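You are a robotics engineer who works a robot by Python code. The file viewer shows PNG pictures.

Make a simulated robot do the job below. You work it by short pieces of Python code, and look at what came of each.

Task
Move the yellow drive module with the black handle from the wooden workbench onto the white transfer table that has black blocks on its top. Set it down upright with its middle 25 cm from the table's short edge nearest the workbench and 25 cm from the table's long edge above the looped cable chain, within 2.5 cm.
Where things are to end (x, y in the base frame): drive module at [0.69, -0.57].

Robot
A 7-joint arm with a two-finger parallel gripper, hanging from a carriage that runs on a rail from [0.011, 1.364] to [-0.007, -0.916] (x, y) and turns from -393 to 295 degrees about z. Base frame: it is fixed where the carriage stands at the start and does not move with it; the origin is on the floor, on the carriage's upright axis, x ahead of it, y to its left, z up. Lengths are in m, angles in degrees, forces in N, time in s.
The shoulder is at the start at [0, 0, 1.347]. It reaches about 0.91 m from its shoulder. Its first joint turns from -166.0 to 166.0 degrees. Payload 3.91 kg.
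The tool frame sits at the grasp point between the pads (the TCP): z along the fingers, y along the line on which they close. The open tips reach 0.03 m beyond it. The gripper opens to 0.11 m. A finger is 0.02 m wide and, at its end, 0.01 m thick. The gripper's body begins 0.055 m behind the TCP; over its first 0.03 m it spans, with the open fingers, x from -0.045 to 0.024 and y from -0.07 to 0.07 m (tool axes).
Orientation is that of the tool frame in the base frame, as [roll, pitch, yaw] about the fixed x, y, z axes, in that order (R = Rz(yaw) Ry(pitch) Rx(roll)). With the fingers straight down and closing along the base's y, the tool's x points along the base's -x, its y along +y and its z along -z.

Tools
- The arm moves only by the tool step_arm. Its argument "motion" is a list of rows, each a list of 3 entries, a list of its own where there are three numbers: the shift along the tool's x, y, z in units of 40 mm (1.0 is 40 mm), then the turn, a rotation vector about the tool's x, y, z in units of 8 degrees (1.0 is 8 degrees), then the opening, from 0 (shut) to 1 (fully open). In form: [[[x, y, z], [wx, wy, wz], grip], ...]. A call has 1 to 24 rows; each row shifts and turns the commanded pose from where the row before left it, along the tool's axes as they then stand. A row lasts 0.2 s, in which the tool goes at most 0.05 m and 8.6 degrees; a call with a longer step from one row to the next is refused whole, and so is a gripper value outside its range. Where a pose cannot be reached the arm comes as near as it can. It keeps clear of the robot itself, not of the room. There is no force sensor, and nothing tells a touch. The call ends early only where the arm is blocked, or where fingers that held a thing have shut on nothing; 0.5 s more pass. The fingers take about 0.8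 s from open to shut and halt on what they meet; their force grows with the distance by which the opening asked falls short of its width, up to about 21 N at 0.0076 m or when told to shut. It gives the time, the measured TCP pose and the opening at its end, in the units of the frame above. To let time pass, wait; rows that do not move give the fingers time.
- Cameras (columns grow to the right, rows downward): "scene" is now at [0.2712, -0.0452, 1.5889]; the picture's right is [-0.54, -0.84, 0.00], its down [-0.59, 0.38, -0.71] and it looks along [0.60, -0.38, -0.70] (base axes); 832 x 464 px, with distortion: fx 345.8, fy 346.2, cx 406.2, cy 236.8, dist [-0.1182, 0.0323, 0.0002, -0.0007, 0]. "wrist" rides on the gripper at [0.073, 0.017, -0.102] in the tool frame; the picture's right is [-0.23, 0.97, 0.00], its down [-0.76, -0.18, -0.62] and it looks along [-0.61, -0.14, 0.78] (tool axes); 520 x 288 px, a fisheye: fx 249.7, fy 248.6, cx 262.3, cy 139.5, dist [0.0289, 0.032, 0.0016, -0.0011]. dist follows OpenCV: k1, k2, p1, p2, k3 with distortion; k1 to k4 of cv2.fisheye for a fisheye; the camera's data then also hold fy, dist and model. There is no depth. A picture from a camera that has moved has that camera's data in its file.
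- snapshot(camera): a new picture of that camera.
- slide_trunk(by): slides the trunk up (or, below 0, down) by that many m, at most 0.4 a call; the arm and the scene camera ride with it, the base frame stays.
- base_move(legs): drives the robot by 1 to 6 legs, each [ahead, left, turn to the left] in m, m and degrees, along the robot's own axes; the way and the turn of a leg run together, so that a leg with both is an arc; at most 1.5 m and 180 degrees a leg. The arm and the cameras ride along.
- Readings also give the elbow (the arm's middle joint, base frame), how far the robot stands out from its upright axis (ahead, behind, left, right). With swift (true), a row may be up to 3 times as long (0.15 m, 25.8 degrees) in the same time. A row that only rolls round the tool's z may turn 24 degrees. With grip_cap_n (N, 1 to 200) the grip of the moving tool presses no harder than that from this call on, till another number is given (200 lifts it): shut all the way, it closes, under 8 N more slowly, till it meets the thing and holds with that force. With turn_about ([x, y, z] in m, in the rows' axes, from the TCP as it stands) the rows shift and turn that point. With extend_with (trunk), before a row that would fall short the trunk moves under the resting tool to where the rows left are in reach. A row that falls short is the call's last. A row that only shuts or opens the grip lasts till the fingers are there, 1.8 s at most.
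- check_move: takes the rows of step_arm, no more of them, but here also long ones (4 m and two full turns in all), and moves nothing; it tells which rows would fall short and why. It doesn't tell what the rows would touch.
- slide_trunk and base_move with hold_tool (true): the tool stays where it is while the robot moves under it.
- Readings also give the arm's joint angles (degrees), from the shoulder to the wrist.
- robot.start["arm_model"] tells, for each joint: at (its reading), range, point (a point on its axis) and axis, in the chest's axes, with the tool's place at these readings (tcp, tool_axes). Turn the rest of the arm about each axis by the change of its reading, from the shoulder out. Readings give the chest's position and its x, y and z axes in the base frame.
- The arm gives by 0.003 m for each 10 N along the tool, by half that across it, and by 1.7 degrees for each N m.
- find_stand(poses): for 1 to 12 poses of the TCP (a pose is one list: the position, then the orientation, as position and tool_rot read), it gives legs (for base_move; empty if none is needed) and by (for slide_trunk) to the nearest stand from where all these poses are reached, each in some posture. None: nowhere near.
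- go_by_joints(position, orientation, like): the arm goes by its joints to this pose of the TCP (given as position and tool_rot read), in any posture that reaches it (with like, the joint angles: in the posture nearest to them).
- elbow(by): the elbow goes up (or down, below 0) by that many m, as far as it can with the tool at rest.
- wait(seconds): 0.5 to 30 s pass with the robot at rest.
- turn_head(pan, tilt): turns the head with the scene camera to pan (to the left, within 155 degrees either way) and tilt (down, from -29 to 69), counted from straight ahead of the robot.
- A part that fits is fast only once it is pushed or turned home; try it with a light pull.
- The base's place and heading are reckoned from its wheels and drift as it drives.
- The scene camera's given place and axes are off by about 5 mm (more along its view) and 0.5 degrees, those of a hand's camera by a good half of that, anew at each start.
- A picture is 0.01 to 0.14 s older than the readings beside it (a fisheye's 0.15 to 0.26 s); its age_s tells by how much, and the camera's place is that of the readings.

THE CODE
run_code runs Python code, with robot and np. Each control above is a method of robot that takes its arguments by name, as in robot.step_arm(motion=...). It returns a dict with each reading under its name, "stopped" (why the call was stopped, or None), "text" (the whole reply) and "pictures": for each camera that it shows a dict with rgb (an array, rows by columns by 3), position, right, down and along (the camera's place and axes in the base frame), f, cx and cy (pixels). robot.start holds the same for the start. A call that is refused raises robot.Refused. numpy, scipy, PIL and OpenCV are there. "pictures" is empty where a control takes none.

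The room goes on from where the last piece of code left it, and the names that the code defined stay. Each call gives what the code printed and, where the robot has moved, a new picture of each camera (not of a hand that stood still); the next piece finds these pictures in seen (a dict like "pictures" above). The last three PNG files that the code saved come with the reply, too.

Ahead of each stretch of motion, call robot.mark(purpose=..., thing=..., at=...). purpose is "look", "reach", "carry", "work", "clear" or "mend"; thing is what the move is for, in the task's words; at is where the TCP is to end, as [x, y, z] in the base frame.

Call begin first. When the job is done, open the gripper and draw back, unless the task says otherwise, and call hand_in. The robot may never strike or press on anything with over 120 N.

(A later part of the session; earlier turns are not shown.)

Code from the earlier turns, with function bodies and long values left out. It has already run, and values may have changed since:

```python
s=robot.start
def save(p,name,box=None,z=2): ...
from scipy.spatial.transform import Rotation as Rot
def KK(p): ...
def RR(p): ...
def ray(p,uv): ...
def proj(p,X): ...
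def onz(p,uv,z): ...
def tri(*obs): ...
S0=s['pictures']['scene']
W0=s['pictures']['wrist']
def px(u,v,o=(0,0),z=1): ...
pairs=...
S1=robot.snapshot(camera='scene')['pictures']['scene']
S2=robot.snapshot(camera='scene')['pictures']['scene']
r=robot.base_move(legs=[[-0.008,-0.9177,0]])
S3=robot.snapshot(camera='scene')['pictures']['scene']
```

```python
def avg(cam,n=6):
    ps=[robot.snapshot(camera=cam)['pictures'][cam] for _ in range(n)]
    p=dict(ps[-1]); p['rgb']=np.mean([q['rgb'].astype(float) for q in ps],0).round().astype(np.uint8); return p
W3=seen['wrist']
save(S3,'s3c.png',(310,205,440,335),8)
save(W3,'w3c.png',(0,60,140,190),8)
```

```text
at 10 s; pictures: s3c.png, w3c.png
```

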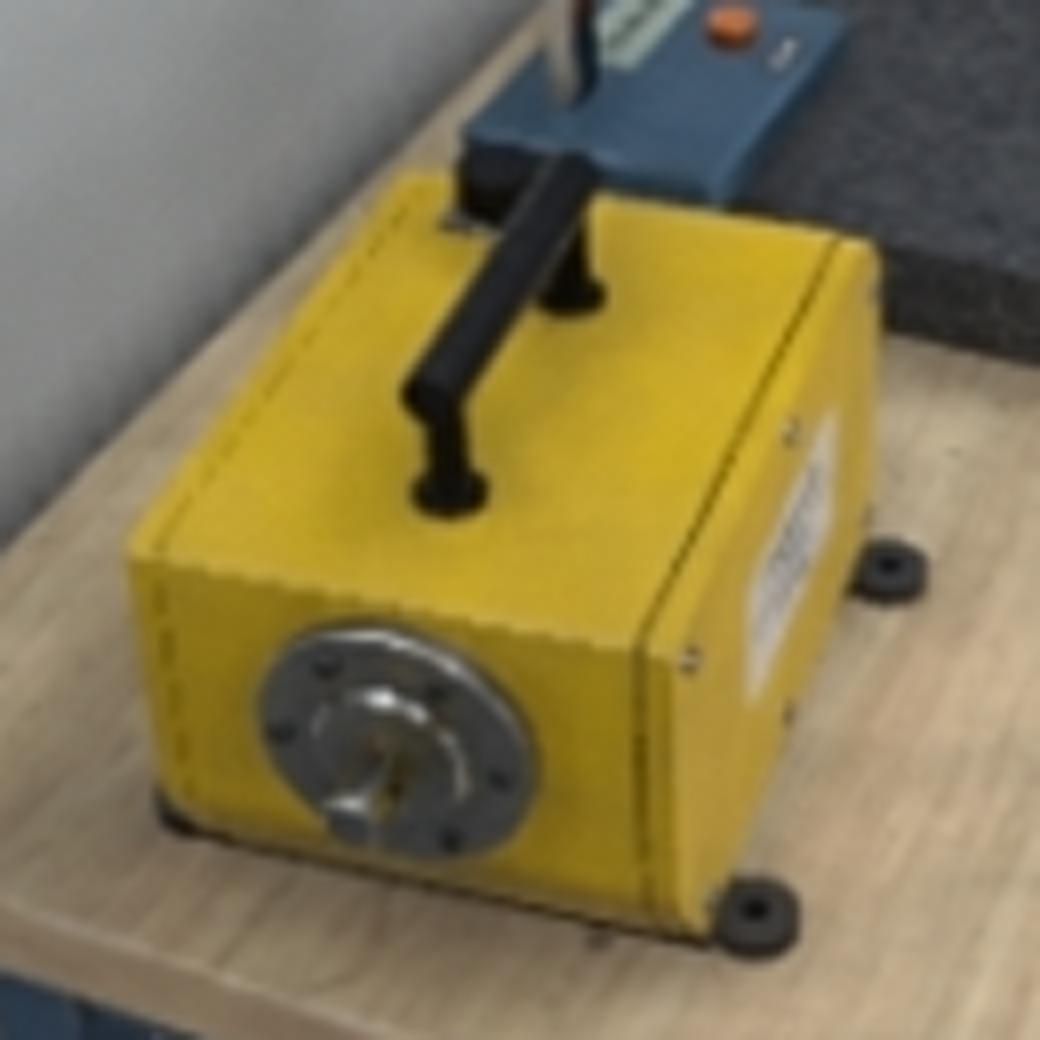

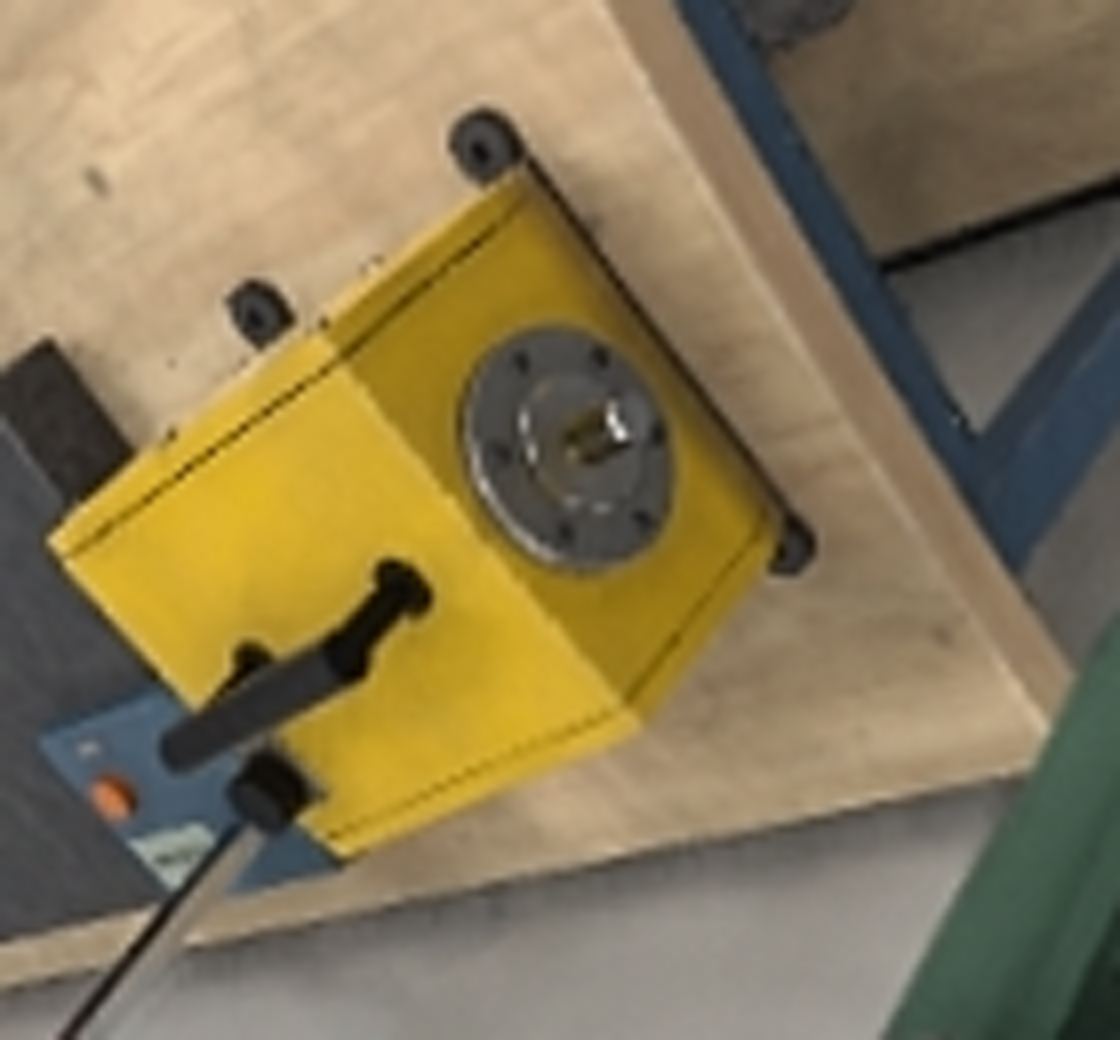

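```python
a3=lambda u,v:(S3,px(u,v,(310,205),8)); w3=lambda u,v:(W3,px(u,v,(0,60),8)); a1=lambda u,v:(S1,px(u,v,(400,100),7)); a0=lambda u,v:(S0,px(u,v,(632,10),5))
F={'footN':[a3(757,908),w3(480,150),a1(565,605),a0(477,848)],
'footF':[a3(888,565),w3(254,315),a1(590,503),a0(543,768)],
'postN':[a3(450,492),w3(403,588),a1(434,369),a0(457,605)],
'postF':[a3(572,296),w3(255,665),a1(458,316)],
'barN':[a3(433,398),w3(347,660),a1(437,298),a0(487,555)],
'barF':[a3(575,170),w3(175,752),a1(467,250),a0(548,503)],
'topNL':[a3(130,550),w3(640,722),a1(285,385),a0(303,583)],
'topNR':[a3(678,655),w3(318,338),a1(562,420),a0(572,692)],
'topFR':[a3(875,243),w3(48,540),a1(597,305),a0(655,593)],
'shaft':[a3(352,822),w3(625,415)]}
sh=np.array([-0.007,-0.916])
for k,o in F.items():
    X,e=tri(*o); X2,e2=tri(*o[:2]); print(k,X,e,round(np.linalg.norm(X[:2]-sh),3),'| local',X2,e2)
print(tri((S3,px(558,611,z=2)),(S1,px(811,367,z=2))),tri((S3,px(1059,778,z=2)),(S1,px(1106,421,z=2))))
print(tri((S3,px(688,897,z=2)),(S1,px(838,624,z=2))))
```

```text
footN [ 0.4684 -1.6128  0.9138] [1.52, 1.19, 0.78, 1.06] 0.843 | local [ 0.4659 -1.6033  0.9239] [1.37, 1.18]
footF [ 0.4874 -1.8     0.9142] [1.44, 1.44, 0.81, 0.91] 1.013 | local [ 0.4839 -1.7872  0.9247] [1.45, 1.3]
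postN [ 0.5705 -1.6049  1.0684] [1.37, 1.65, 1.03, 0.87] 0.899 | local [ 0.57   -1.6054  1.0678] [1.58, 1.43]
postF [ 0.5808 -1.7171  1.0708] [1.09, 2.21, 1.0] 0.994 | local [ 0.5775 -1.7145  1.0717] [1.66, 1.53]
barN [ 0.5691 -1.5929  1.1142] [1.21, 2.08, 2.15, 1.92] 0.889 | local [ 0.5721 -1.6033  1.1056] [1.5, 1.38]
barF [ 0.5813 -1.7276  1.115 ] [1.41, 1.64, 0.87, 0.81] 1.002 | local [ 0.5808 -1.7281  1.1145] [1.57, 1.47]
topNL [ 0.6548 -1.5497  1.0615] [1.33, 2.25, 1.51, 1.0] 0.916 | local [ 0.6503 -1.5449  1.0649] [1.9, 1.67]
topNR [ 0.4773 -1.5718  1.0575] [1.64, 0.81, 1.16, 2.13] 0.815 | local [ 0.4783 -1.5718  1.0579] [1.22, 1.11]
topFR [ 0.4994 -1.8002  1.0622] [1.0, 1.49, 1.13, 0.93] 1.019 | local [ 0.5024 -1.816   1.0519] [1.1, 1.04]
shaft [ 0.5561 -1.5057  1.0202] [1.55, 1.35] 0.815 | local [ 0.5561 -1.5057  1.0202] [1.55, 1.35]
(array([ 0.8285, -1.5339,  0.9037]), [1.04, 0.61]) (array([ 0.1289, -1.5201,  0.9035]), [0.56, 0.31])
(array([ 0.7498, -1.5733,  0.0137]), [0.29, 0.22])
at 10 s; pictures: none, as the robot has not moved
```

```python
am=s['arm_model']
def fk(q):
    Rm=np.eye(3);t=np.zeros(3);pts=[]
    for i in range(7):
        ax=np.array(am['axis'][i],float);ax/=np.linalg.norm(ax);p=np.array(am['point'][i])
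        pts.append(Rm@p+t)
        Ri=Rot.from_rotvec(ax*np.radians(q[i]-am['at'][i])).as_matrix()
        t=t+Rm@(p-Ri@p);Rm=Rm@Ri
    return Rm@np.array(am['tcp'])+t,Rm@np.array(am['tool_axes']).T,np.array(pts)
for j4 in (2,6,10,13,16,20,25,30,40):
    q=list(am['at']);q[3]=j4;print(j4,np.linalg.norm(fk(q)[2][5]).round(4))
def ori(az,th):
    a,t=np.radians([az,th]);z=np.array([np.cos(a)*np.cos(t),np.sin(a)*np.cos(t),-np.sin(t)]);y=np.array([-np.sin(a),np.cos(a),0])
    return Rot.from_matrix(np.stack([np.cross(y,z),y,z],1))
sh=np.array([-0.0068,-0.912])
def pol(rad,az,z): return np.array([sh[0]+rad*np.cos(np.radians(az)),sh[1]+rad*np.sin(np.radians(az)),z])
cur=r
def pose(r): return np.array(r['position']),Rot.from_euler('xyz',r['tool_rot'],degrees=True)
def rows_of(poses,grips,start):
    p,Rr=start;out=[]
    for (q,Q),g in zip(poses,grips):
        out.append([(Rr.inv().apply(q-p)/0.04).tolist(),(np.degrees((Rr.inv()*Q).as_rotvec())/8).tolist(),float(g)]);p,Rr=q,Q
    return out
for rad in (0.87,0.88,0.885,0.89,0.895):
    P=pol(rad,-50.2,1.09);Q=ori(-50.2,20)
    print(rad,robot.find_stand(poses=[[*P,*Q.as_euler('xyz',degrees=True)]])['text'].replace('\n',' '))
    up=np.array([0,0,0.187])
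    c=robot.check_move(motion=rows_of([(pol(0.79,-50.2,1.125)+up,Q),(P+up,Q)],[.5,.5],pose(cur)))
    print('   ',c['text'])
```

```text
2 0.7012
6 0.7029
10 0.7038
13 0.704
16 0.7036
20 0.7024
25 0.6996
30 0.6955
40 0.6834
0.87 legs: None by: None
    every row is in reach
0.88 legs: None by: None
    every row is in reach
0.885 legs: None by: None
    every row is in reach
0.89 legs: None by: None
    every row is in reach
0.895 legs: None by: None
    every row is in reach
at 10 s; pictures: scene, wrist
```

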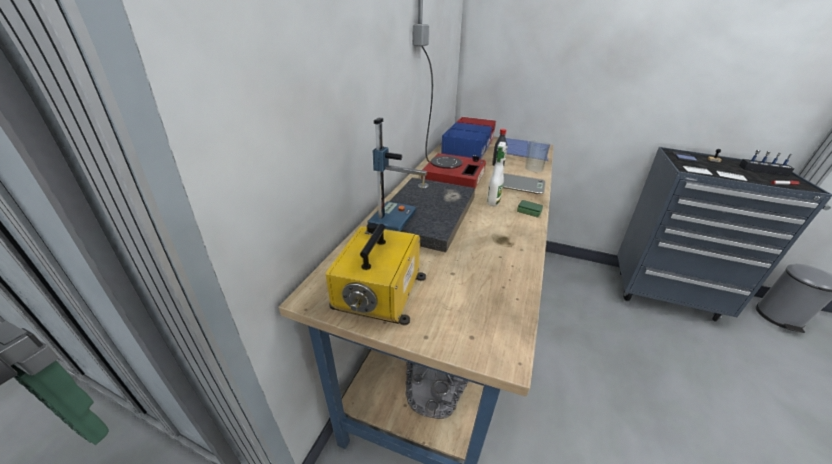

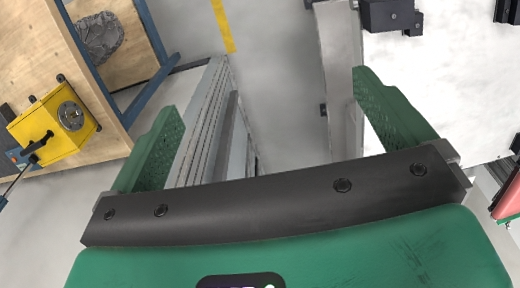

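```python
robot.mark(purpose="reach",thing="black handle of the yellow drive module",at=pol(0.89,-50.2,1.09).tolist())
cur=robot.slide_trunk(by=-0.187);print(cur['text'],cur['stopped'])
S4=avg('scene',3);W4=avg('wrist',3)
print(S4['position'],W4['position'])
print(proj(S4,[0.57,-1.65,1.02]),proj(W4,[0.57,-1.65,1.02]))
save(S4,'s4c.png',(300,150,450,300),8)
save(W4,'w4c.png',(0,70,130,220),8)
```

```text
clock: 13.2
position: [0.4596, -0.9674, 1.2201]
tool_rot: [180.0, 0.0, 179.4]
gripper_width: 0.1104
joint angles: [-40.4, 104.6, 63.2, 92.2, -107.3, -115.2, -59.2]
elbow: [0.2761, -0.7225, 1.2674]
trunk travel left (down, up): [-0.082, 0.498]
robot x, y, heading: [-0.0069, -0.912, -0.9]
stands out: [0.521, 0.1, 0.273, 0.128]
chest position: [-0.0078, -0.9122, 1.1597]
chest axes: [[0.9999, -0.0111, 0.0], [0.0111, 0.9999, 0.0], [0.0, 0.0, 1.0]]
head pan, tilt: [-68.1, 33.0] None
[ 0.2261 -1.0006  1.4215] [ 0.3872 -0.95    1.3216]
[[371.1388 211.7868]] [[ 11.899 171.059]]
at 13 s; pictures: scene, wrist, s4c.png, w4c.png
```

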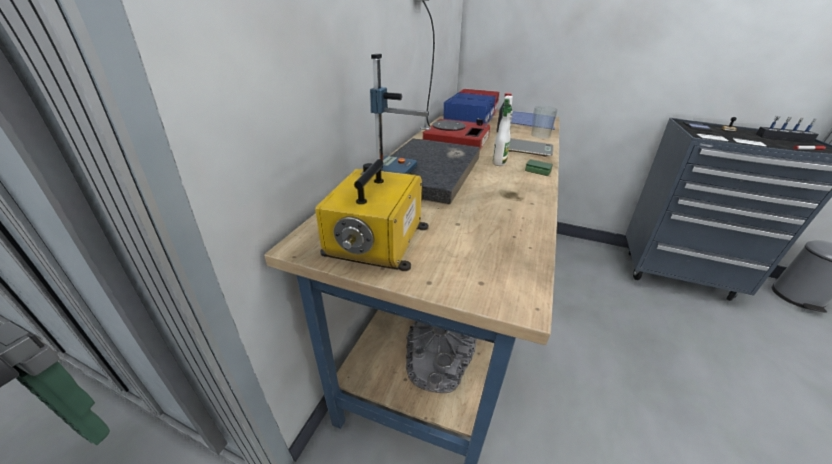

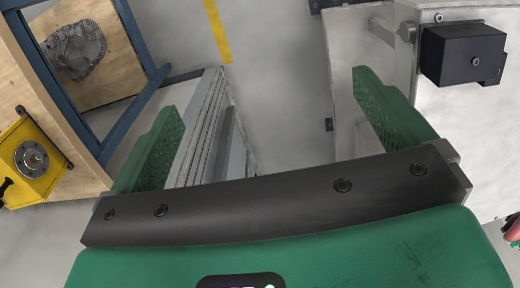

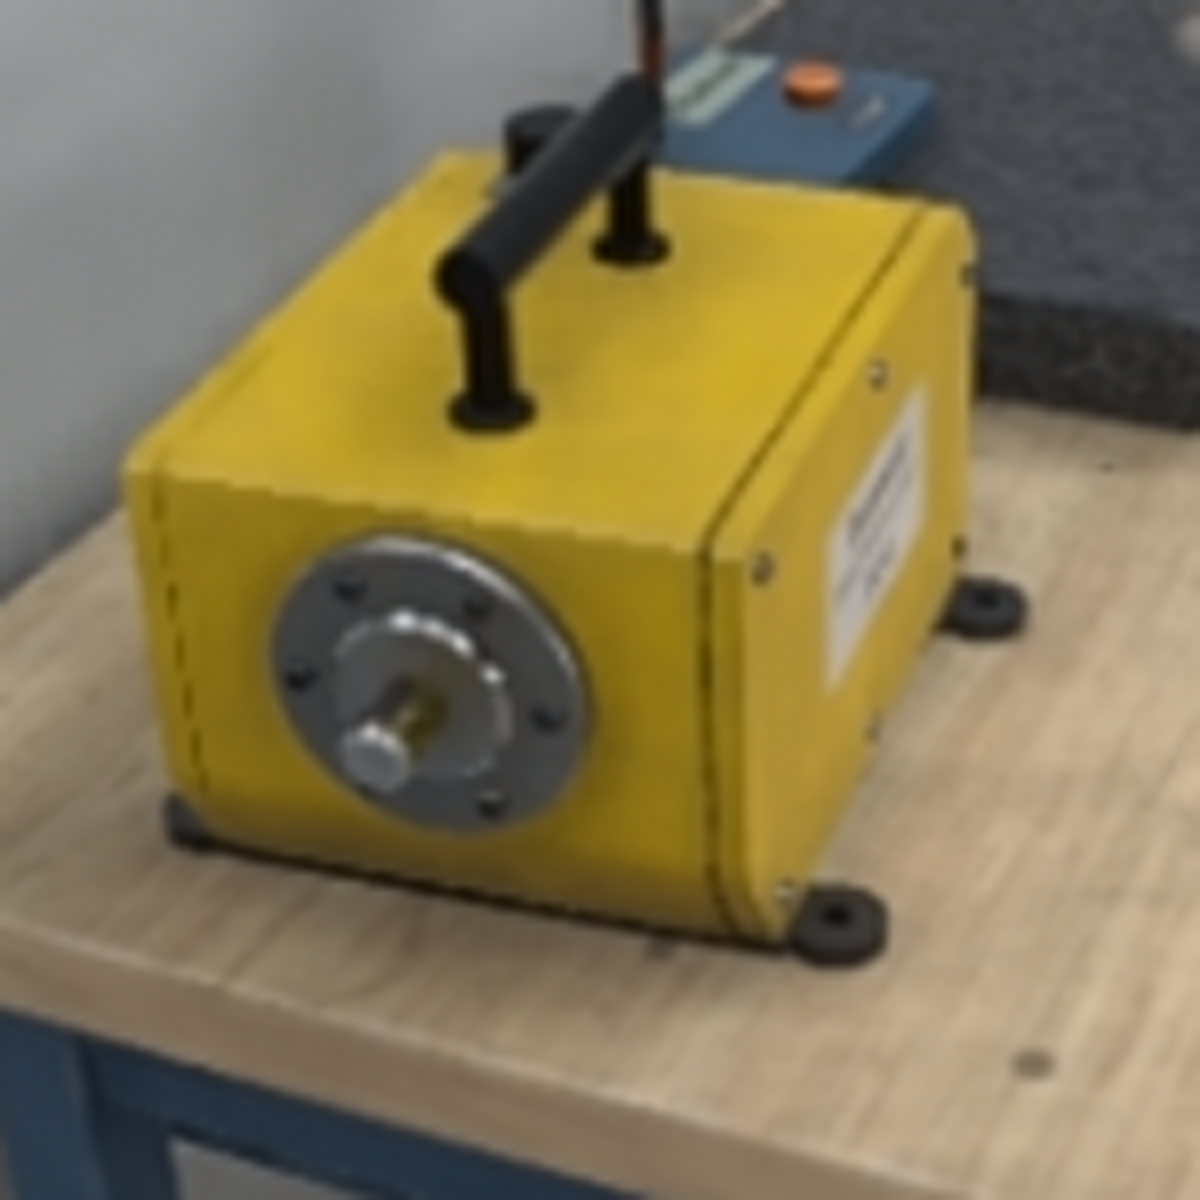

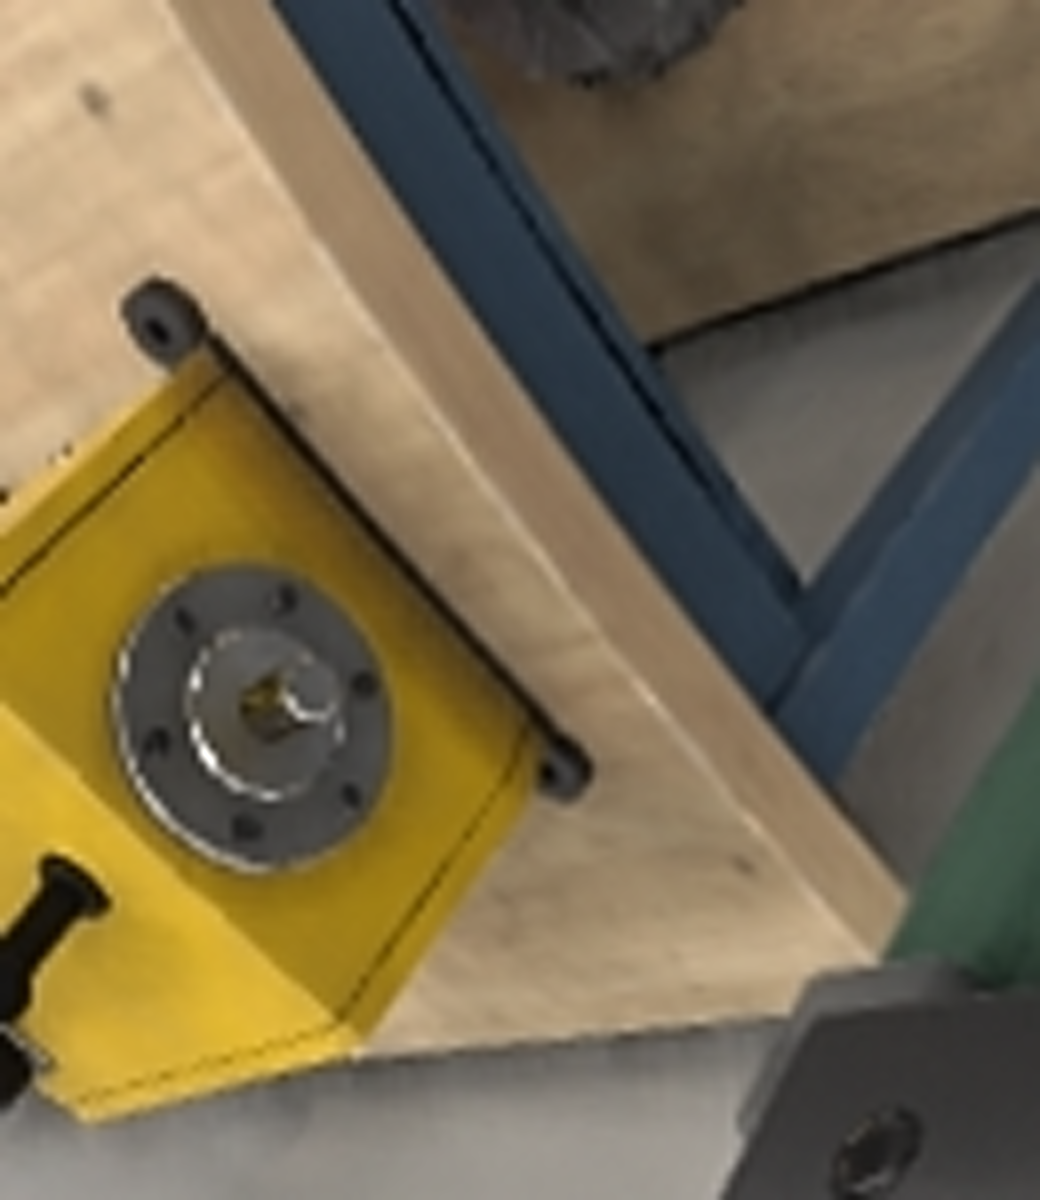

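```python
from scipy.optimize import least_squares
a4=lambda u,v:(S4,px(u,v,(300,150),8)); w4=lambda u,v:(W4,px(u,v,(0,70),8))
F['footN']+=[a4(838,914),w4(156,329)];F['footF']+=[a4(987,598)]
F['postN']+=[a4(491,410),w4(73,887)];F['postF']+=[a4(631,247)]
F['barN']=[a3(433,398),w3(347,660),a4(467,280)];F['barF']=[a3(575,175),w3(178,750),a4(636,100)]
F['shaft']+=[a4(376,760),w4(315,694)]
F['b1']=[a3(328,667),w3(566,531),a4(349,588),w4(247,828)]
F['b2']=[a3(284,733),w3(643,519),a4(299,679),w4(350,795)]
F['b3']=[a3(499,778),w3(520,361),a4(546,717),w4(184,621)]
F['b4']=[a3(449,840),w3(601,356),a4(489,804),w4(285,598)]
F['b5']=[a3(438,692),w3(501,453),a4(477,606),w4(157,741)]
F['seamR']=[a3(641,645),w3(337,362),a4(706,553)]
F['seamL']=[a3(158,557),w3(622,706),a4(157,470),w4(340,1020)]
F['knot']=[(S3,px(852,675,z=2)),a4(1033,1063),w4(95,100)]
F['bcL']=[(S3,px(558,611,z=2)),(S1,px(811,367,z=2))];F['bcR']=[(S3,px(1059,778,z=2)),(S1,px(1106,421,z=2))]
for i,(a,b) in enumerate(pairs): F['t%d'%i]=[(S0,px(*a,(280,180),4)),(W0,px(*b,(0,0),4))]
F['t2'].append((S1,px(661,797,z=2)));F['t3'].append((S1,px(747,662,z=2)));F['t4'].append((S1,px(809,565,z=2)));F['t7'].append((S1,px(640,723,z=2)));F['t8'].append((S1,px(699,627,z=2)))
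F['tblk']=[(S0,px(1405,83,(280,180),4)),a1(94,938),(W3,np.array([393.5,16.])),(W4,np.array([474.5,61.]))]
for p in (S0,S1,W0): p['stand']=0
def corr(p,x):
    q=dict(p);o=0 if p['model']=='radial' else 6
    Rm=RR(p);pos=p['position']+Rm@x[o+3:o+6];Rm=Rm@Rot.from_rotvec(x[o:o+3]).as_matrix()
    if p.get('stand',1)==0:
        Z=Rot.from_rotvec([0,0,x[14]]).as_matrix();pos=Z@pos+[x[12],x[13],0];Rm=Z@Rm
    q['position']=pos;q['right'],q['down'],q['along']=Rm.T;return q
sig=np.array([.006]*3+[.004,.004,.007]+[.004]*3+[.002,.002,.004]+[.005,.008,.008])
def bundle(F,show=True):
    ks=list(F);X0=np.array([tri(*F[k])[0] for k in ks])
    def res(v):
        x=v[:15];X=v[15:].reshape(-1,3);cache={};out=[x/sig]
        for k,Xk in zip(ks,X):
            for p,uv in F[k]: cache.setdefault(id(p),(p,[],[]));cache[id(p)][1].append(Xk);cache[id(p)][2].append(uv)
        for p,Xs,us in cache.values(): out.append(((proj(corr(p,x),np.array(Xs))-np.array(us))/p.get('sig',0.5)).ravel())
        return np.concatenate(out)
    so=least_squares(res,np.r_[np.zeros(15),X0.ravel()],loss='soft_l1',x_scale=0.01,max_nfev=40)
    x=so.x[:15];P=dict(zip(ks,so.x[15:].reshape(-1,3)))
    print('x/sig',(x/sig).round(2),'rms',np.sqrt(np.mean(so.fun[15:]**2)))
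    if show:
        for k in ks: print(k,P[k],np.linalg.norm(P[k][:2]-sh).round(4))
    return x,P
xc,PT=bundle(F)
print('wall end',onz(corr(S4,xc),(292,458),0),onz(corr(W4,xc),(222,66),0),onz(corr(W4,xc),(205,70),0),onz(corr(S4,xc),(222,452),0))
```

```text
x/sig [-0.3   0.58 -1.01  0.22  0.9   1.55  0.25 -0.05 -0.11 -0.34  1.05  0.07
 -0.06  0.4  -0.15] rms 0.4983757103670954
footN [ 0.4675 -1.6205  0.9069] 0.8526
footF [ 0.487  -1.8108  0.9059] 1.0255
postN [ 0.5712 -1.615   1.0591] 0.9101
postF [ 0.5811 -1.7289  1.06  ] 1.0065
barN [ 0.5725 -1.6096  1.0997] 0.9068
barF [ 0.5823 -1.7376  1.1049] 1.0143
topNL [ 0.6566 -1.5607  1.0504] 0.9278
topNR [ 0.4777 -1.5801  1.0502] 0.8252
topFR [ 0.4997 -1.811   1.0537] 1.0319
shaft [ 0.5626 -1.5251  1.    ] 0.8367
b1 [ 0.5828 -1.5522  1.0327] 0.8704
b2 [ 0.6017 -1.5515  0.9997] 0.8827
b3 [ 0.5285 -1.5576  1.0011] 0.8386
b4 [ 0.5462 -1.5543  0.9705] 0.8475
b5 [ 0.5459 -1.5546  1.034 ] 0.8475
seamR [ 0.4905 -1.5817  1.0482] 0.8341
seamL [ 0.6456 -1.5596  1.0522] 0.9192
knot [ 0.3937 -1.5822  0.903 ] 0.7808
bcL [ 0.8262 -1.5407  0.8928] 1.0437
bcR [ 0.1246 -1.5287  0.8947] 0.6305
t0 [ 0.46   -0.0238  1.0951] 1.0034
t1 [ 0.4604 -0.1768  1.0906] 0.8711
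t2 [ 0.4578 -0.3275  1.0943] 0.7466
t3 [ 0.4584 -0.4823  1.0911] 0.6333
t4 [ 0.4572 -0.6352  1.0919] 0.5403
t5 [ 0.4941 -0.0699  1.126 ] 0.9798
t6 [ 0.494  -0.1084  1.1108] 0.9469
t7 [ 0.4925 -0.3603  1.1293] 0.7441
t8 [ 0.5014 -0.4733  1.1293] 0.6714
tblk [ 0.4888 -0.768   1.1343] 0.5161
wall end [ 0.847  -1.4029  0.    ] [ 0.8389 -1.2963  0.    ] [ 0.8358 -1.3993  0.    ] [ 1.1166 -1.307   0.    ]
at 13 s; pictures: none, as the robot has not moved
```

```python
def ease(n,k=3):
    w=np.array([min(1,(i+1)/(k+1),(n-i)/(k+1)) for i in range(n)]);return np.cumsum(w)/w.sum()
def show(rows): print(len(rows),'rows; max step',max(np.linalg.norm(a[0]) for a in rows)*.04,'max turn',max(np.linalg.norm(a[1]) for a in rows)*8)
def topol(p): d=p[:2]-sh;return np.linalg.norm(d),np.degrees(np.arctan2(d[1],d[0])),p[2]
def rep(r):
    p,Q=pose(r);z=Q.apply([0,0,1]);y=Q.apply([0,1,0])
    print(r['text'],'\nstopped',r['stopped'],'\npolar',np.array(topol(p)),'az',np.degrees(np.arctan2(z[1],z[0])).round(2),'pitch',np.degrees(-np.arcsin(z[2])).round(2),'yroll',np.degrees(np.arcsin(y[2])).round(2))
p0,Q0=pose(cur);r0,az0,z0=topol(p0)
T=ease(20);poses=[]
for t in T:
    poses.append((pol(r0+(0.79-r0)*t,az0+(-50.5-az0)*t,z0+(1.108-z0)*t),ori(-0.6+(-50.5+0.6)*t,90-75*t)))
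rows=rows_of(poses,1-0.5*T,(p0,Q0));show(rows)
c=robot.check_move(motion=rows);print(c['text'])
if 'every row' in c['text']:
    cur=robot.step_arm(motion=rows);cmd=poses[-1];rep(cur)
    S5=avg('scene',3);W5=avg('wrist',3);save(W5,'w5.png',z=3);save(S5,'s5c.png',(230,130,480,330),5)
```

```text
20 rows; max step 0.03922699553111314 max turn 5.298618857034149
every row is in reach
clock: 17.9
position: [0.4972, -1.5207, 1.1065]
tool_rot: [179.6, 75.1, 129.0]
gripper_width: 0.054
joint angles: [11.6, 87.7, 86.6, 77.8, -22.8, -42.8, -68.5]
elbow: [0.3307, -1.0234, 1.1439]
joints allow a turn about the tool's z of: [110.0, -290.0]
trunk travel left (down, up): [-0.082, 0.498]
robot x, y, heading: [-0.0069, -0.912, -0.9]
stands out: [0.559, 0.094, 0.094, 0.651]
chest position: [-0.0071, -0.9129, 1.1569]
chest axes: [[0.9999, -0.0111, 0.0], [0.0111, 0.9999, 0.0], [0.0, 0.0, 1.0]]
head pan, tilt: [-68.1, 33.0] 
stopped None 
polar [  0.7903 -50.3754   1.1065] az -50.59 pitch 14.9 yroll 0.1
at 18 s; pictures: scene, wrist, w5.png, s5c.png
```

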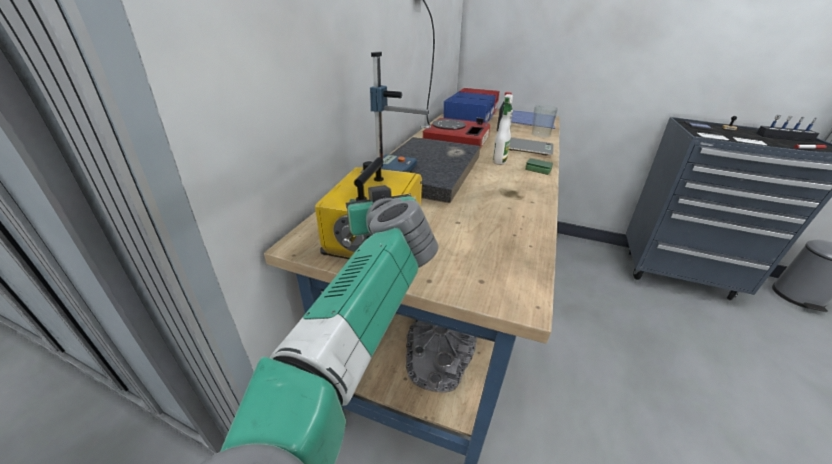

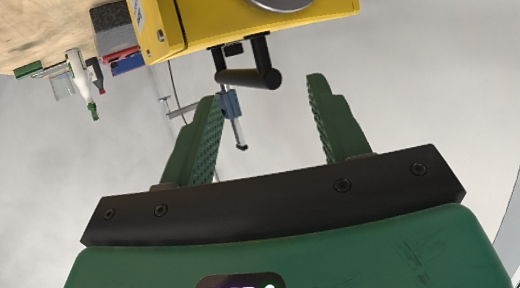

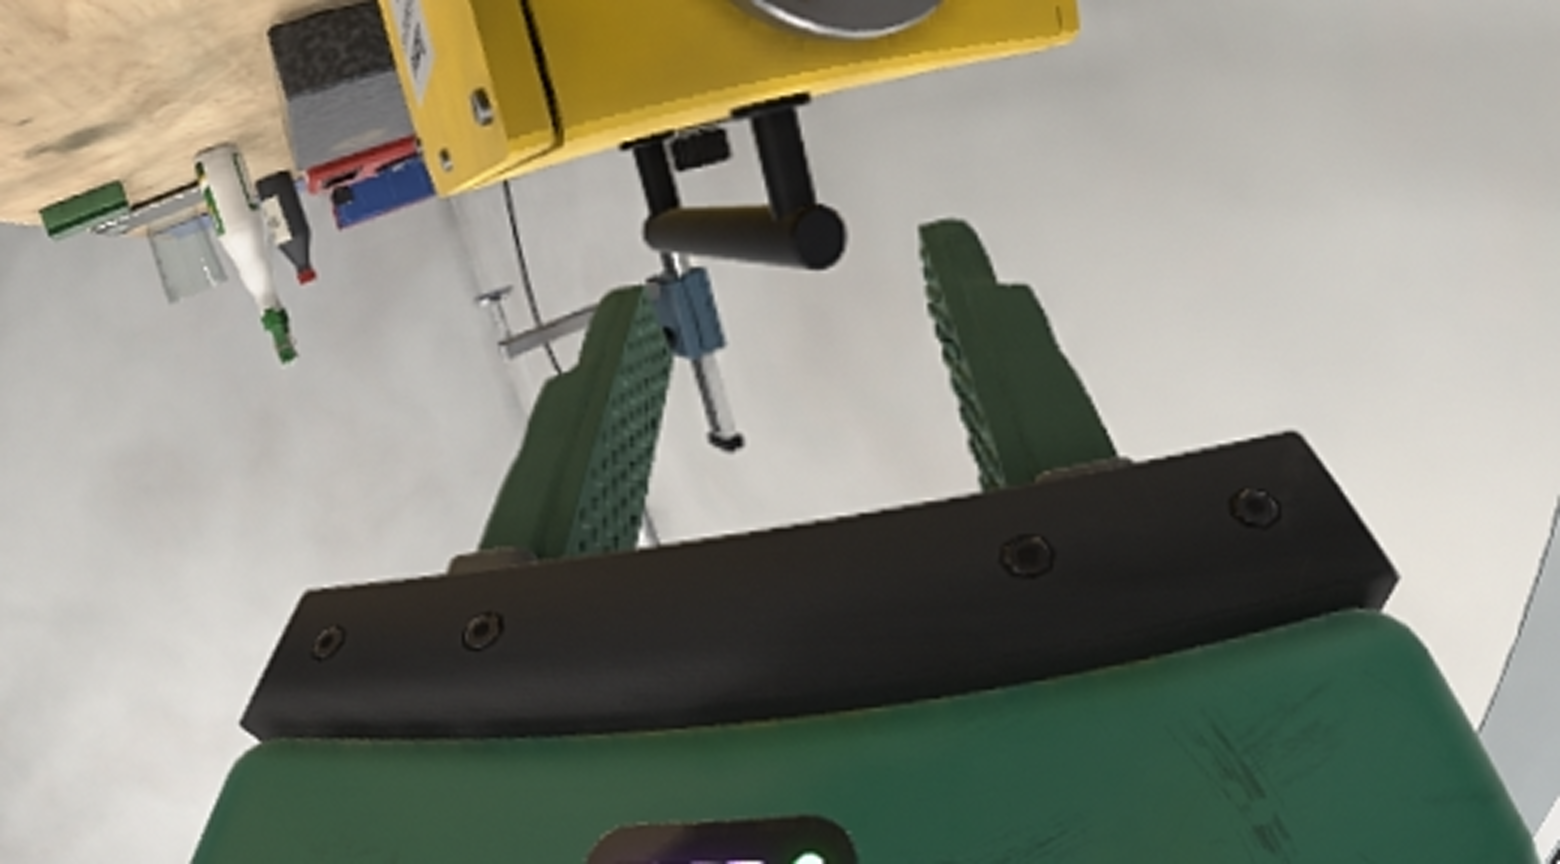

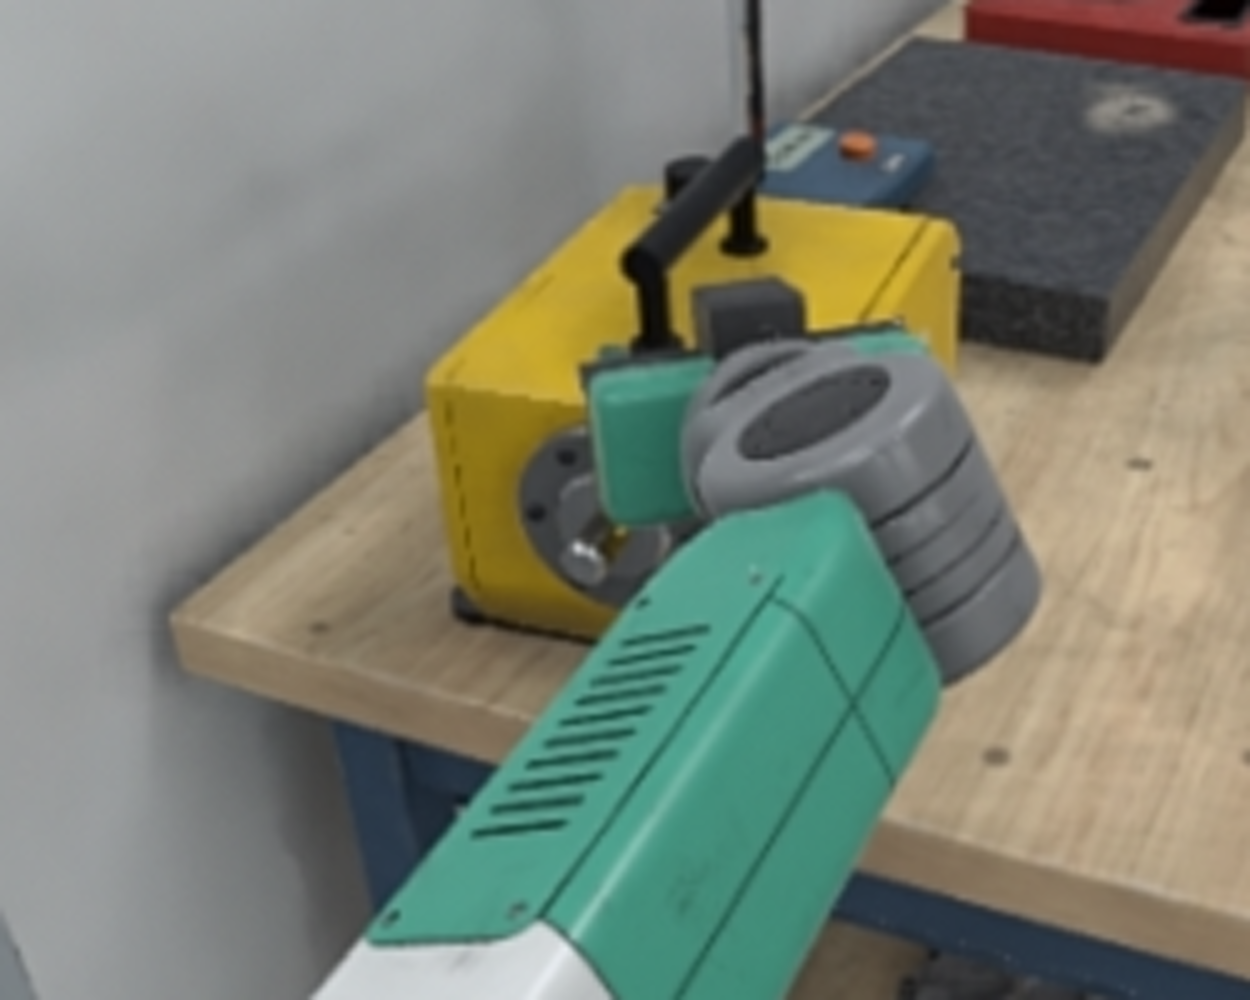

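```python
w5=lambda u,v:(W5,px(u,v,z=3))
W5['sig']=0.8
F['postN'].append(w5(771,106));F['postF'].append(w5(647,144));F['barN'].append(w5(820,236))
F['scr1']=[a3(689,659),a4(763,567),w5(483,106)]
F['scr2']=[a3(793,432),a4(877,373),w5(447,159)]
F['seamR'].append(w5(558,145))
F['gtop']=[(S3,px(757,240,z=2)),(S4,np.array([376.5,55.5])),(S1,px(919,159,z=2)),w5(727,442)]
for k in ('topNL','topNR','topFR'): F.pop(k)
xc,PT=bundle(F)
for k in ('postN','postF','barN','barF'): print(k,np.array(topol(PT[k])))
Wc=corr(W5,xc);print(Wc['position'])
# heights along near post
def onrad(p,uv,X):
    d=ray(p,uv);n=X-p['position'];n[2]=0;return p['position']+d*(n@(X-p['position']))/(n@d)
for uv in [(771,110),(792,208),(760,160),(801,151)]: print(uv,onrad(Wc,px(*uv,z=3),PT['postN'].copy()))
for uv in [(814,205),(826,268)]: print(uv,onrad(Wc,px(*uv,z=3),PT['barN'].copy()))
```

```text
x/sig [-0.15  0.55 -1.01  0.22  0.94  1.48  0.22  0.03 -0.35 -0.36  1.01 -0.03
 -0.3   0.51 -0.09] rms 0.45642774721648843
footN [ 0.4678 -1.6206  0.9075] 0.8528
footF [ 0.4873 -1.8111  0.9064] 1.026
postN [ 0.572  -1.6166  1.0587] 0.9119
postF [ 0.5817 -1.7301  1.06  ] 1.0078
barN [ 0.5723 -1.6075  1.1014] 0.905
barF [ 0.5828 -1.738   1.1054] 1.0149
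shaft [ 0.5629 -1.5251  1.0005] 0.837
b1 [ 0.5831 -1.5523  1.0332] 0.8706
b2 [ 0.602  -1.5516  1.0002] 0.883
b3 [ 0.5288 -1.5577  1.0015] 0.8389
b4 [ 0.5465 -1.5544  0.971 ] 0.8478
b5 [ 0.5461 -1.5547  1.0345] 0.8478
seamR [ 0.4871 -1.5727  1.0565] 0.8249
seamL [ 0.646  -1.5597  1.0526] 0.9196
knot [ 0.394  -1.5824  0.9034] 0.781
bcL [ 0.8267 -1.5408  0.8934] 1.044
bcR [ 0.1248 -1.5285  0.8955] 0.6304
t0 [ 0.4583 -0.0227  1.097 ] 1.0036
t1 [ 0.459  -0.1753  1.0921] 0.8716
t2 [ 0.4566 -0.326   1.0954] 0.7471
t3 [ 0.4575 -0.4809  1.0919] 0.6336
t4 [ 0.4566 -0.6342  1.0923] 0.5402
t5 [ 0.4923 -0.0686  1.1279] 0.98
t6 [ 0.4923 -0.107   1.1125] 0.9471
t7 [ 0.4913 -0.3587  1.1302] 0.7445
t8 [ 0.5005 -0.4719  1.13  ] 0.6716
tblk [ 0.4884 -0.7678  1.1344] 0.5158
scr1 [ 0.4779 -1.5881  1.0429] 0.8319
scr2 [ 0.4893 -1.7042  1.0447] 0.9347
gtop [ 0.6983 -1.9806  1.3265] 1.2803
postN [  0.9119 -50.5962   1.0587]
postF [  1.0078 -54.27     1.06  ]
barN [  0.905  -50.2185   1.1014]
barF [  1.0149 -54.4803   1.1054]
[ 0.4344 -1.4193  1.0628]
(771, 110) [ 0.5718 -1.6168  1.0597]
(792, 208) [ 0.5714 -1.617   1.0917]
(760, 160) [ 0.5661 -1.6207  1.0744]
(801, 151) [ 0.5769 -1.6132  1.0745]
(814, 205) [ 0.5728 -1.6071  1.0914]
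(826, 268) [ 0.5724 -1.6074  1.1119]
at 18 s; pictures: none, as the robot has not moved
```

```python
def polpath(a,b,n,k=2):
    # a,b: (radius, azimuth, z, tool azimuth, pitch)
    a=np.array(a,float);b=np.array(b,float)
    return [(pol(*v[:3]),ori(*v[3:])) for v in (a+(b-a)*t for t in ease(n,k))]
poses=polpath((0.79,-50.4,1.1065,-50.6,14.9),(0.899,-50.6,1.0805,-50.6,14),9,3)
rows=rows_of(poses,np.linspace(0.48,0.36,9),pose(cur));show(rows)
c=robot.check_move(motion=rows);print(c['text'])
if 'every row' in c['text']:
    robot.mark(purpose="reach",thing="near post of the drive module's black handle",at=poses[-1][0].tolist())
    cur=robot.step_arm(motion=rows);cmd=poses[-1];rep(cur)
    S6=avg('scene',2);W6=avg('wrist',2);save(W6,'w6.png',z=3);save(S6,'s6c.png',(290,140,450,290),7)
```

```text
9 rows; max step 0.01868307817990994 max turn 0.1500000000000135
every row is in reach
clock: 20.1
position: [0.5636, -1.6074, 1.0812]
tool_rot: [-179.1, 76.0, 130.3]
gripper_width: 0.0409
joint angles: [38.8, 87.6, 90.0, 22.6, -46.1, -16.2, -44.8]
elbow: [0.2421, -1.1665, 1.1422]
joints allow a turn about the tool's z of: [250.0, -250.0]
trunk travel left (down, up): [-0.082, 0.498]
robot x, y, heading: [-0.0069, -0.912, -0.9]
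stands out: [0.623, 0.1, 0.099, 0.732]
chest position: [-0.0081, -0.9129, 1.1603]
chest axes: [[0.9999, -0.0111, -0.0002], [0.0111, 0.9999, -0.0002], [0.0002, 0.0002, 1.0]]
head pan, tilt: [-68.1, 33.0] 
stopped None 
polar [  0.8994 -50.6398   1.0812] az -50.63 pitch 14.0 yroll -0.22
at 20 s; pictures: scene, wrist, w6.png, s6c.png
```

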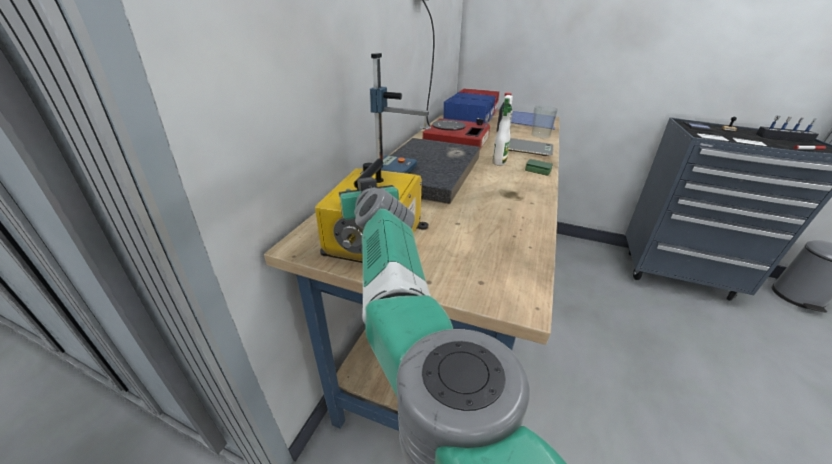

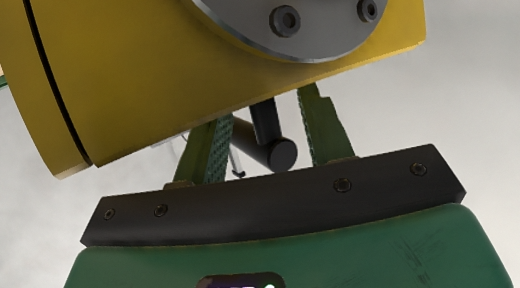

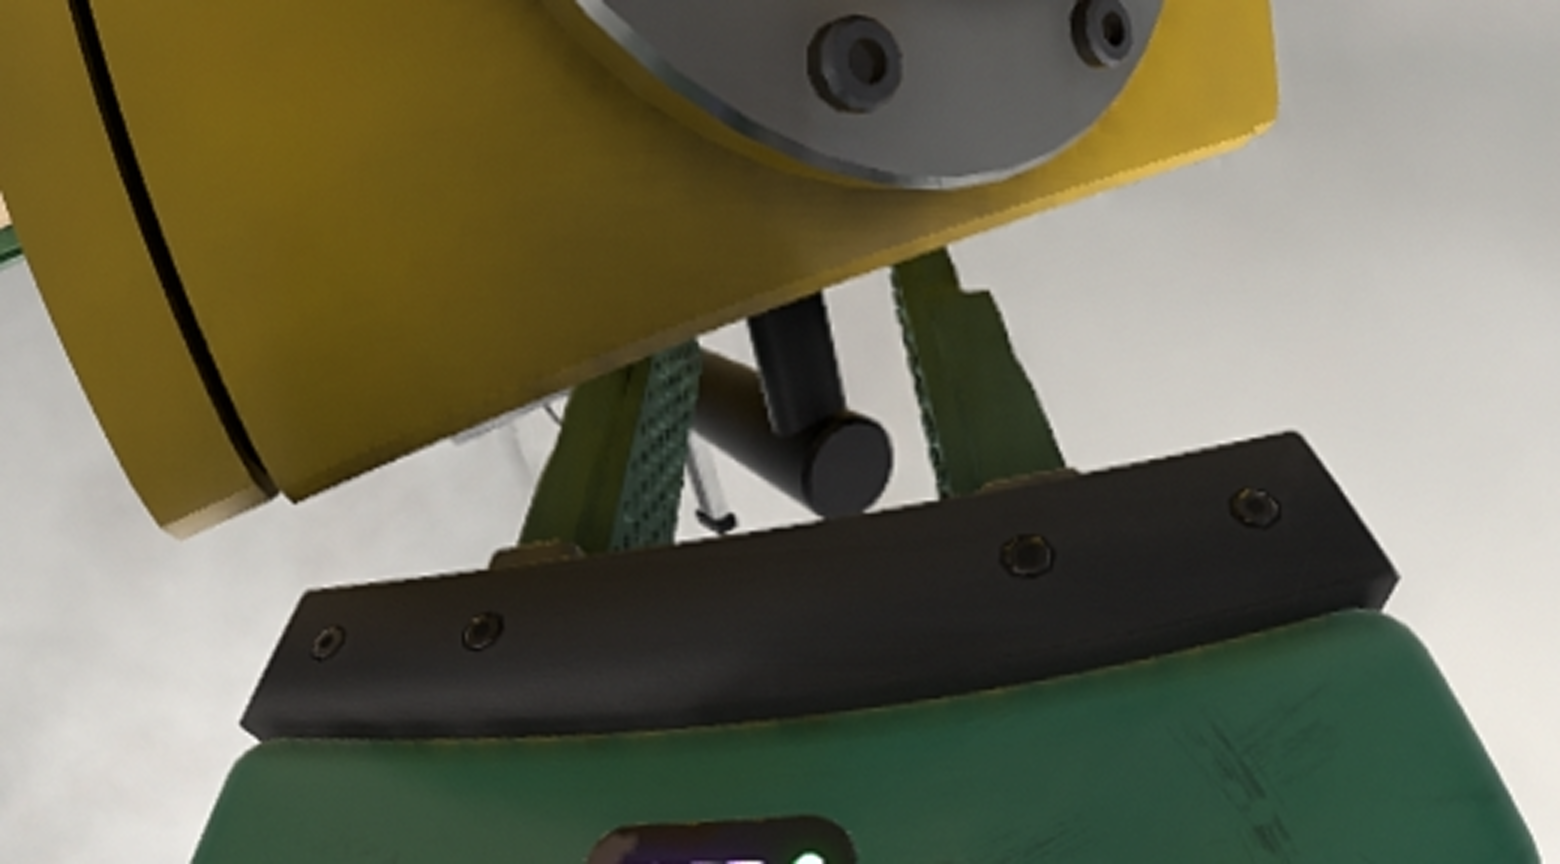

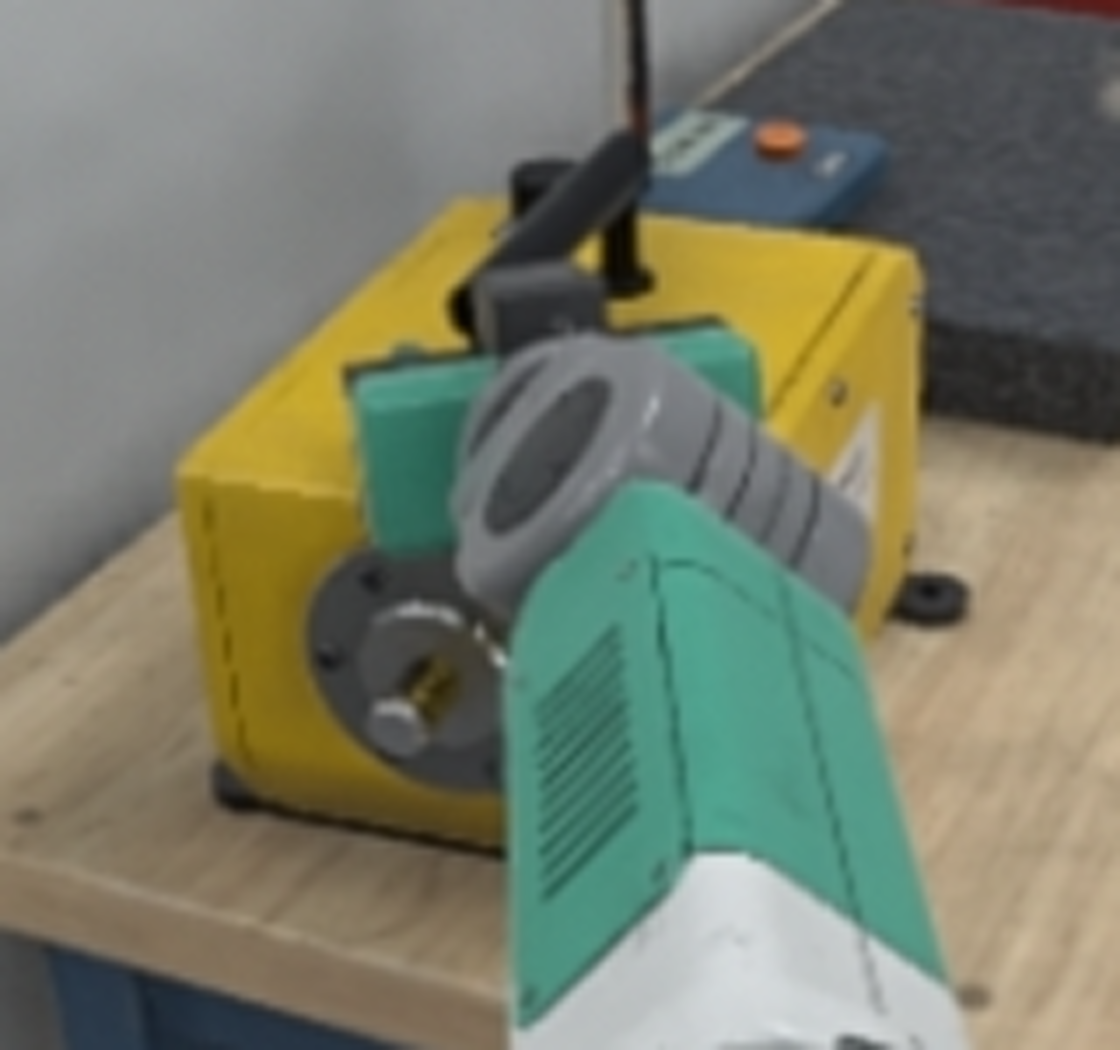

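```python
w6=lambda u,v:(W6,px(u,v,z=3));W6['sig']=1.5
X,e=tri(w5(820,236),w6(851,466));p,Q=pose(cur);print(X,e,'tool',Q.inv().apply(X-p))
F['barN'].append(w6(851,466));F['b5'].append(w6(868,60));F['b1'].append(w6(1111,30))
xc,PT=bundle(F,False)
for k in ('postN','postF','barN','barF','footN','footF','shaft','knot','bcL','bcR','scr1','scr2'): print(k,PT[k],np.array(topol(PT[k])),Q.inv().apply(PT[k]-p))
Sc=corr(S3,xc)
print('granite front',onz(Sc,px(892,502,z=2),0.9),onz(Sc,px(841,492,z=2),0.9),'sponge',onz(Sc,px(1036,424,z=2),.9))
print('edge',[onz(Sc,px(*q,z=2),.9) for q in [(558,611),(1059,778)]])
```

```text
[ 0.5751 -1.6096  1.1004] [0.5, 0.88] tool [-0.0209  0.0074  0.0041]
x/sig [-0.16  0.54 -1.02  0.21  0.93  1.49  0.4  -0.01 -0.36 -0.3   1.21  0.05
 -0.22  0.47 -0.12] rms 0.4626056139362203
postN [ 0.572  -1.6163  1.0589] [  0.9116 -50.5871   1.0589] [0.0187 0.0009 0.0172]
postF [ 0.5816 -1.7297  1.0603] [  1.0074 -54.261    1.0603] [-0.0051 -0.0637  0.1079]
barN [ 0.5723 -1.6078  1.1014] [  0.9053 -50.2293   1.1014] [-0.021   0.0064  0.0008]
barF [ 0.583  -1.7382  1.1052] [  1.0152 -54.4783   1.1052] [-0.0504 -0.0682  0.1043]
footN [ 0.4678 -1.6205  0.9076] [  0.8528 -56.179    0.9076] [ 0.181  -0.0816 -0.0071]
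footF [ 0.4874 -1.8109  0.9066] [  1.0257 -61.2002   0.9066] [ 0.1438 -0.1875  0.1479]
shaft [ 0.5631 -1.5254  1.0001] [  0.8373 -47.1044   1.0001] [ 0.0938  0.052  -0.0422]
knot [ 0.3941 -1.5825  0.9033] [  0.7813 -59.1245   0.9033] [ 0.2038 -0.1144 -0.0799]
bcL [ 0.8264 -1.5406  0.8937] [  1.0437 -37.0297   0.8937] [0.1531 0.2462 0.157 ]
bcR [ 0.1249 -1.5284  0.8957] [  0.6303 -77.9378   0.8957] [ 0.2632 -0.288  -0.2844]
scr1 [ 0.4778 -1.5875  1.0434] [  0.8313 -54.348    1.0434] [ 0.0538 -0.0535 -0.0586]
scr2 [ 0.4892 -1.7037  1.045 ] [  0.9342 -57.9293   1.045 ] [ 0.029  -0.1184  0.0352]
granite front [ 0.4533 -1.9775  0.9   ] [ 0.5465 -1.9734  0.9   ] sponge [ 0.2453 -2.3685  0.9   ]
edge [array([ 0.8226, -1.5364,  0.9   ]), array([ 0.1254, -1.5252,  0.9   ])]
at 20 s; pictures: none, as the robot has not moved
```

```python
pg,Qg=pose(cur)
robot.mark(purpose="work",thing="yellow drive module: slide it by its handle along the workbench into reach",at=(pg+[-0.22,0.002,0]).tolist())
cur=robot.step_arm(motion=[[[0,0,0],[0,0,0],0]]);rep(cur)
if 0.007<cur['gripper_width']<0.017:
    poses=[(pg+np.array([-0.11,0.002,0])*t,Qg) for t in ease(10,3)]
    rows=rows_of(poses,[0]*10,(pg,Qg))
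    cur=robot.step_arm(motion=rows);cmd=poses[-1];rep(cur);print('cmd',cmd[0])
S7=avg('scene',2);W7=avg('wrist',2);save(W7,'w7.png',z=3);save(S7,'s7c.png',(290,140,490,300),6)
```

```text
clock: 20.6
position: [0.5639, -1.6071, 1.0812]
tool_rot: [-179.4, 76.1, 129.8]
gripper_width: 0.0147
joint angles: [38.9, 87.6, 90.1, 22.4, -46.1, -16.2, -44.8]
elbow: [0.2421, -1.1688, 1.1418]
joints allow a turn about the tool's z of: [250.0, -250.0]
trunk travel left (down, up): [-0.082, 0.498]
robot x, y, heading: [-0.0069, -0.912, -0.9]
stands out: [0.613, 0.1, 0.1, 0.724]
chest position: [-0.0079, -0.9126, 1.1603]
chest axes: [[0.9999, -0.0111, 0.0], [0.0111, 0.9999, 0.0], [0.0, 0.0, 1.0]]
head pan, tilt: [-68.1, 33.0] 
stopped None 
polar [  0.8994 -50.6129   1.0812] az -50.82 pitch 13.9 yroll -0.14
clock: 23.1
position: [0.4581, -1.6034, 1.0792]
tool_rot: [180.0, 75.9, 130.1]
gripper_width: 0.0148
joint angles: [26.6, 86.1, 88.9, 62.7, -16.6, -41.7, -74.9]
elbow: [0.2884, -1.1052, 1.1373]
joints allow a turn about the tool's z of: [300.0, -320.0]
trunk travel left (down, up): [-0.082, 0.498]
robot x, y, heading: [-0.0069, -0.912, -1.0]
stands out: [0.507, 0.094, 0.096, 0.721]
chest position: [-0.0069, -0.9121, 1.1592]
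chest axes: [[0.9999, -0.0113, 0.0008], [0.0113, 0.9999, 0.0005], [-0.0009, -0.0005, 1.0]]
head pan, tilt: [-68.1, 33.0] 
stopped None 
polar [  0.8332 -56.083    1.0792] az -49.9 pitch 14.1 yroll 0.0
cmd [ 0.4536 -1.6054  1.0812]
at 23 s; pictures: scene, wrist, w7.png, s7c.png
```

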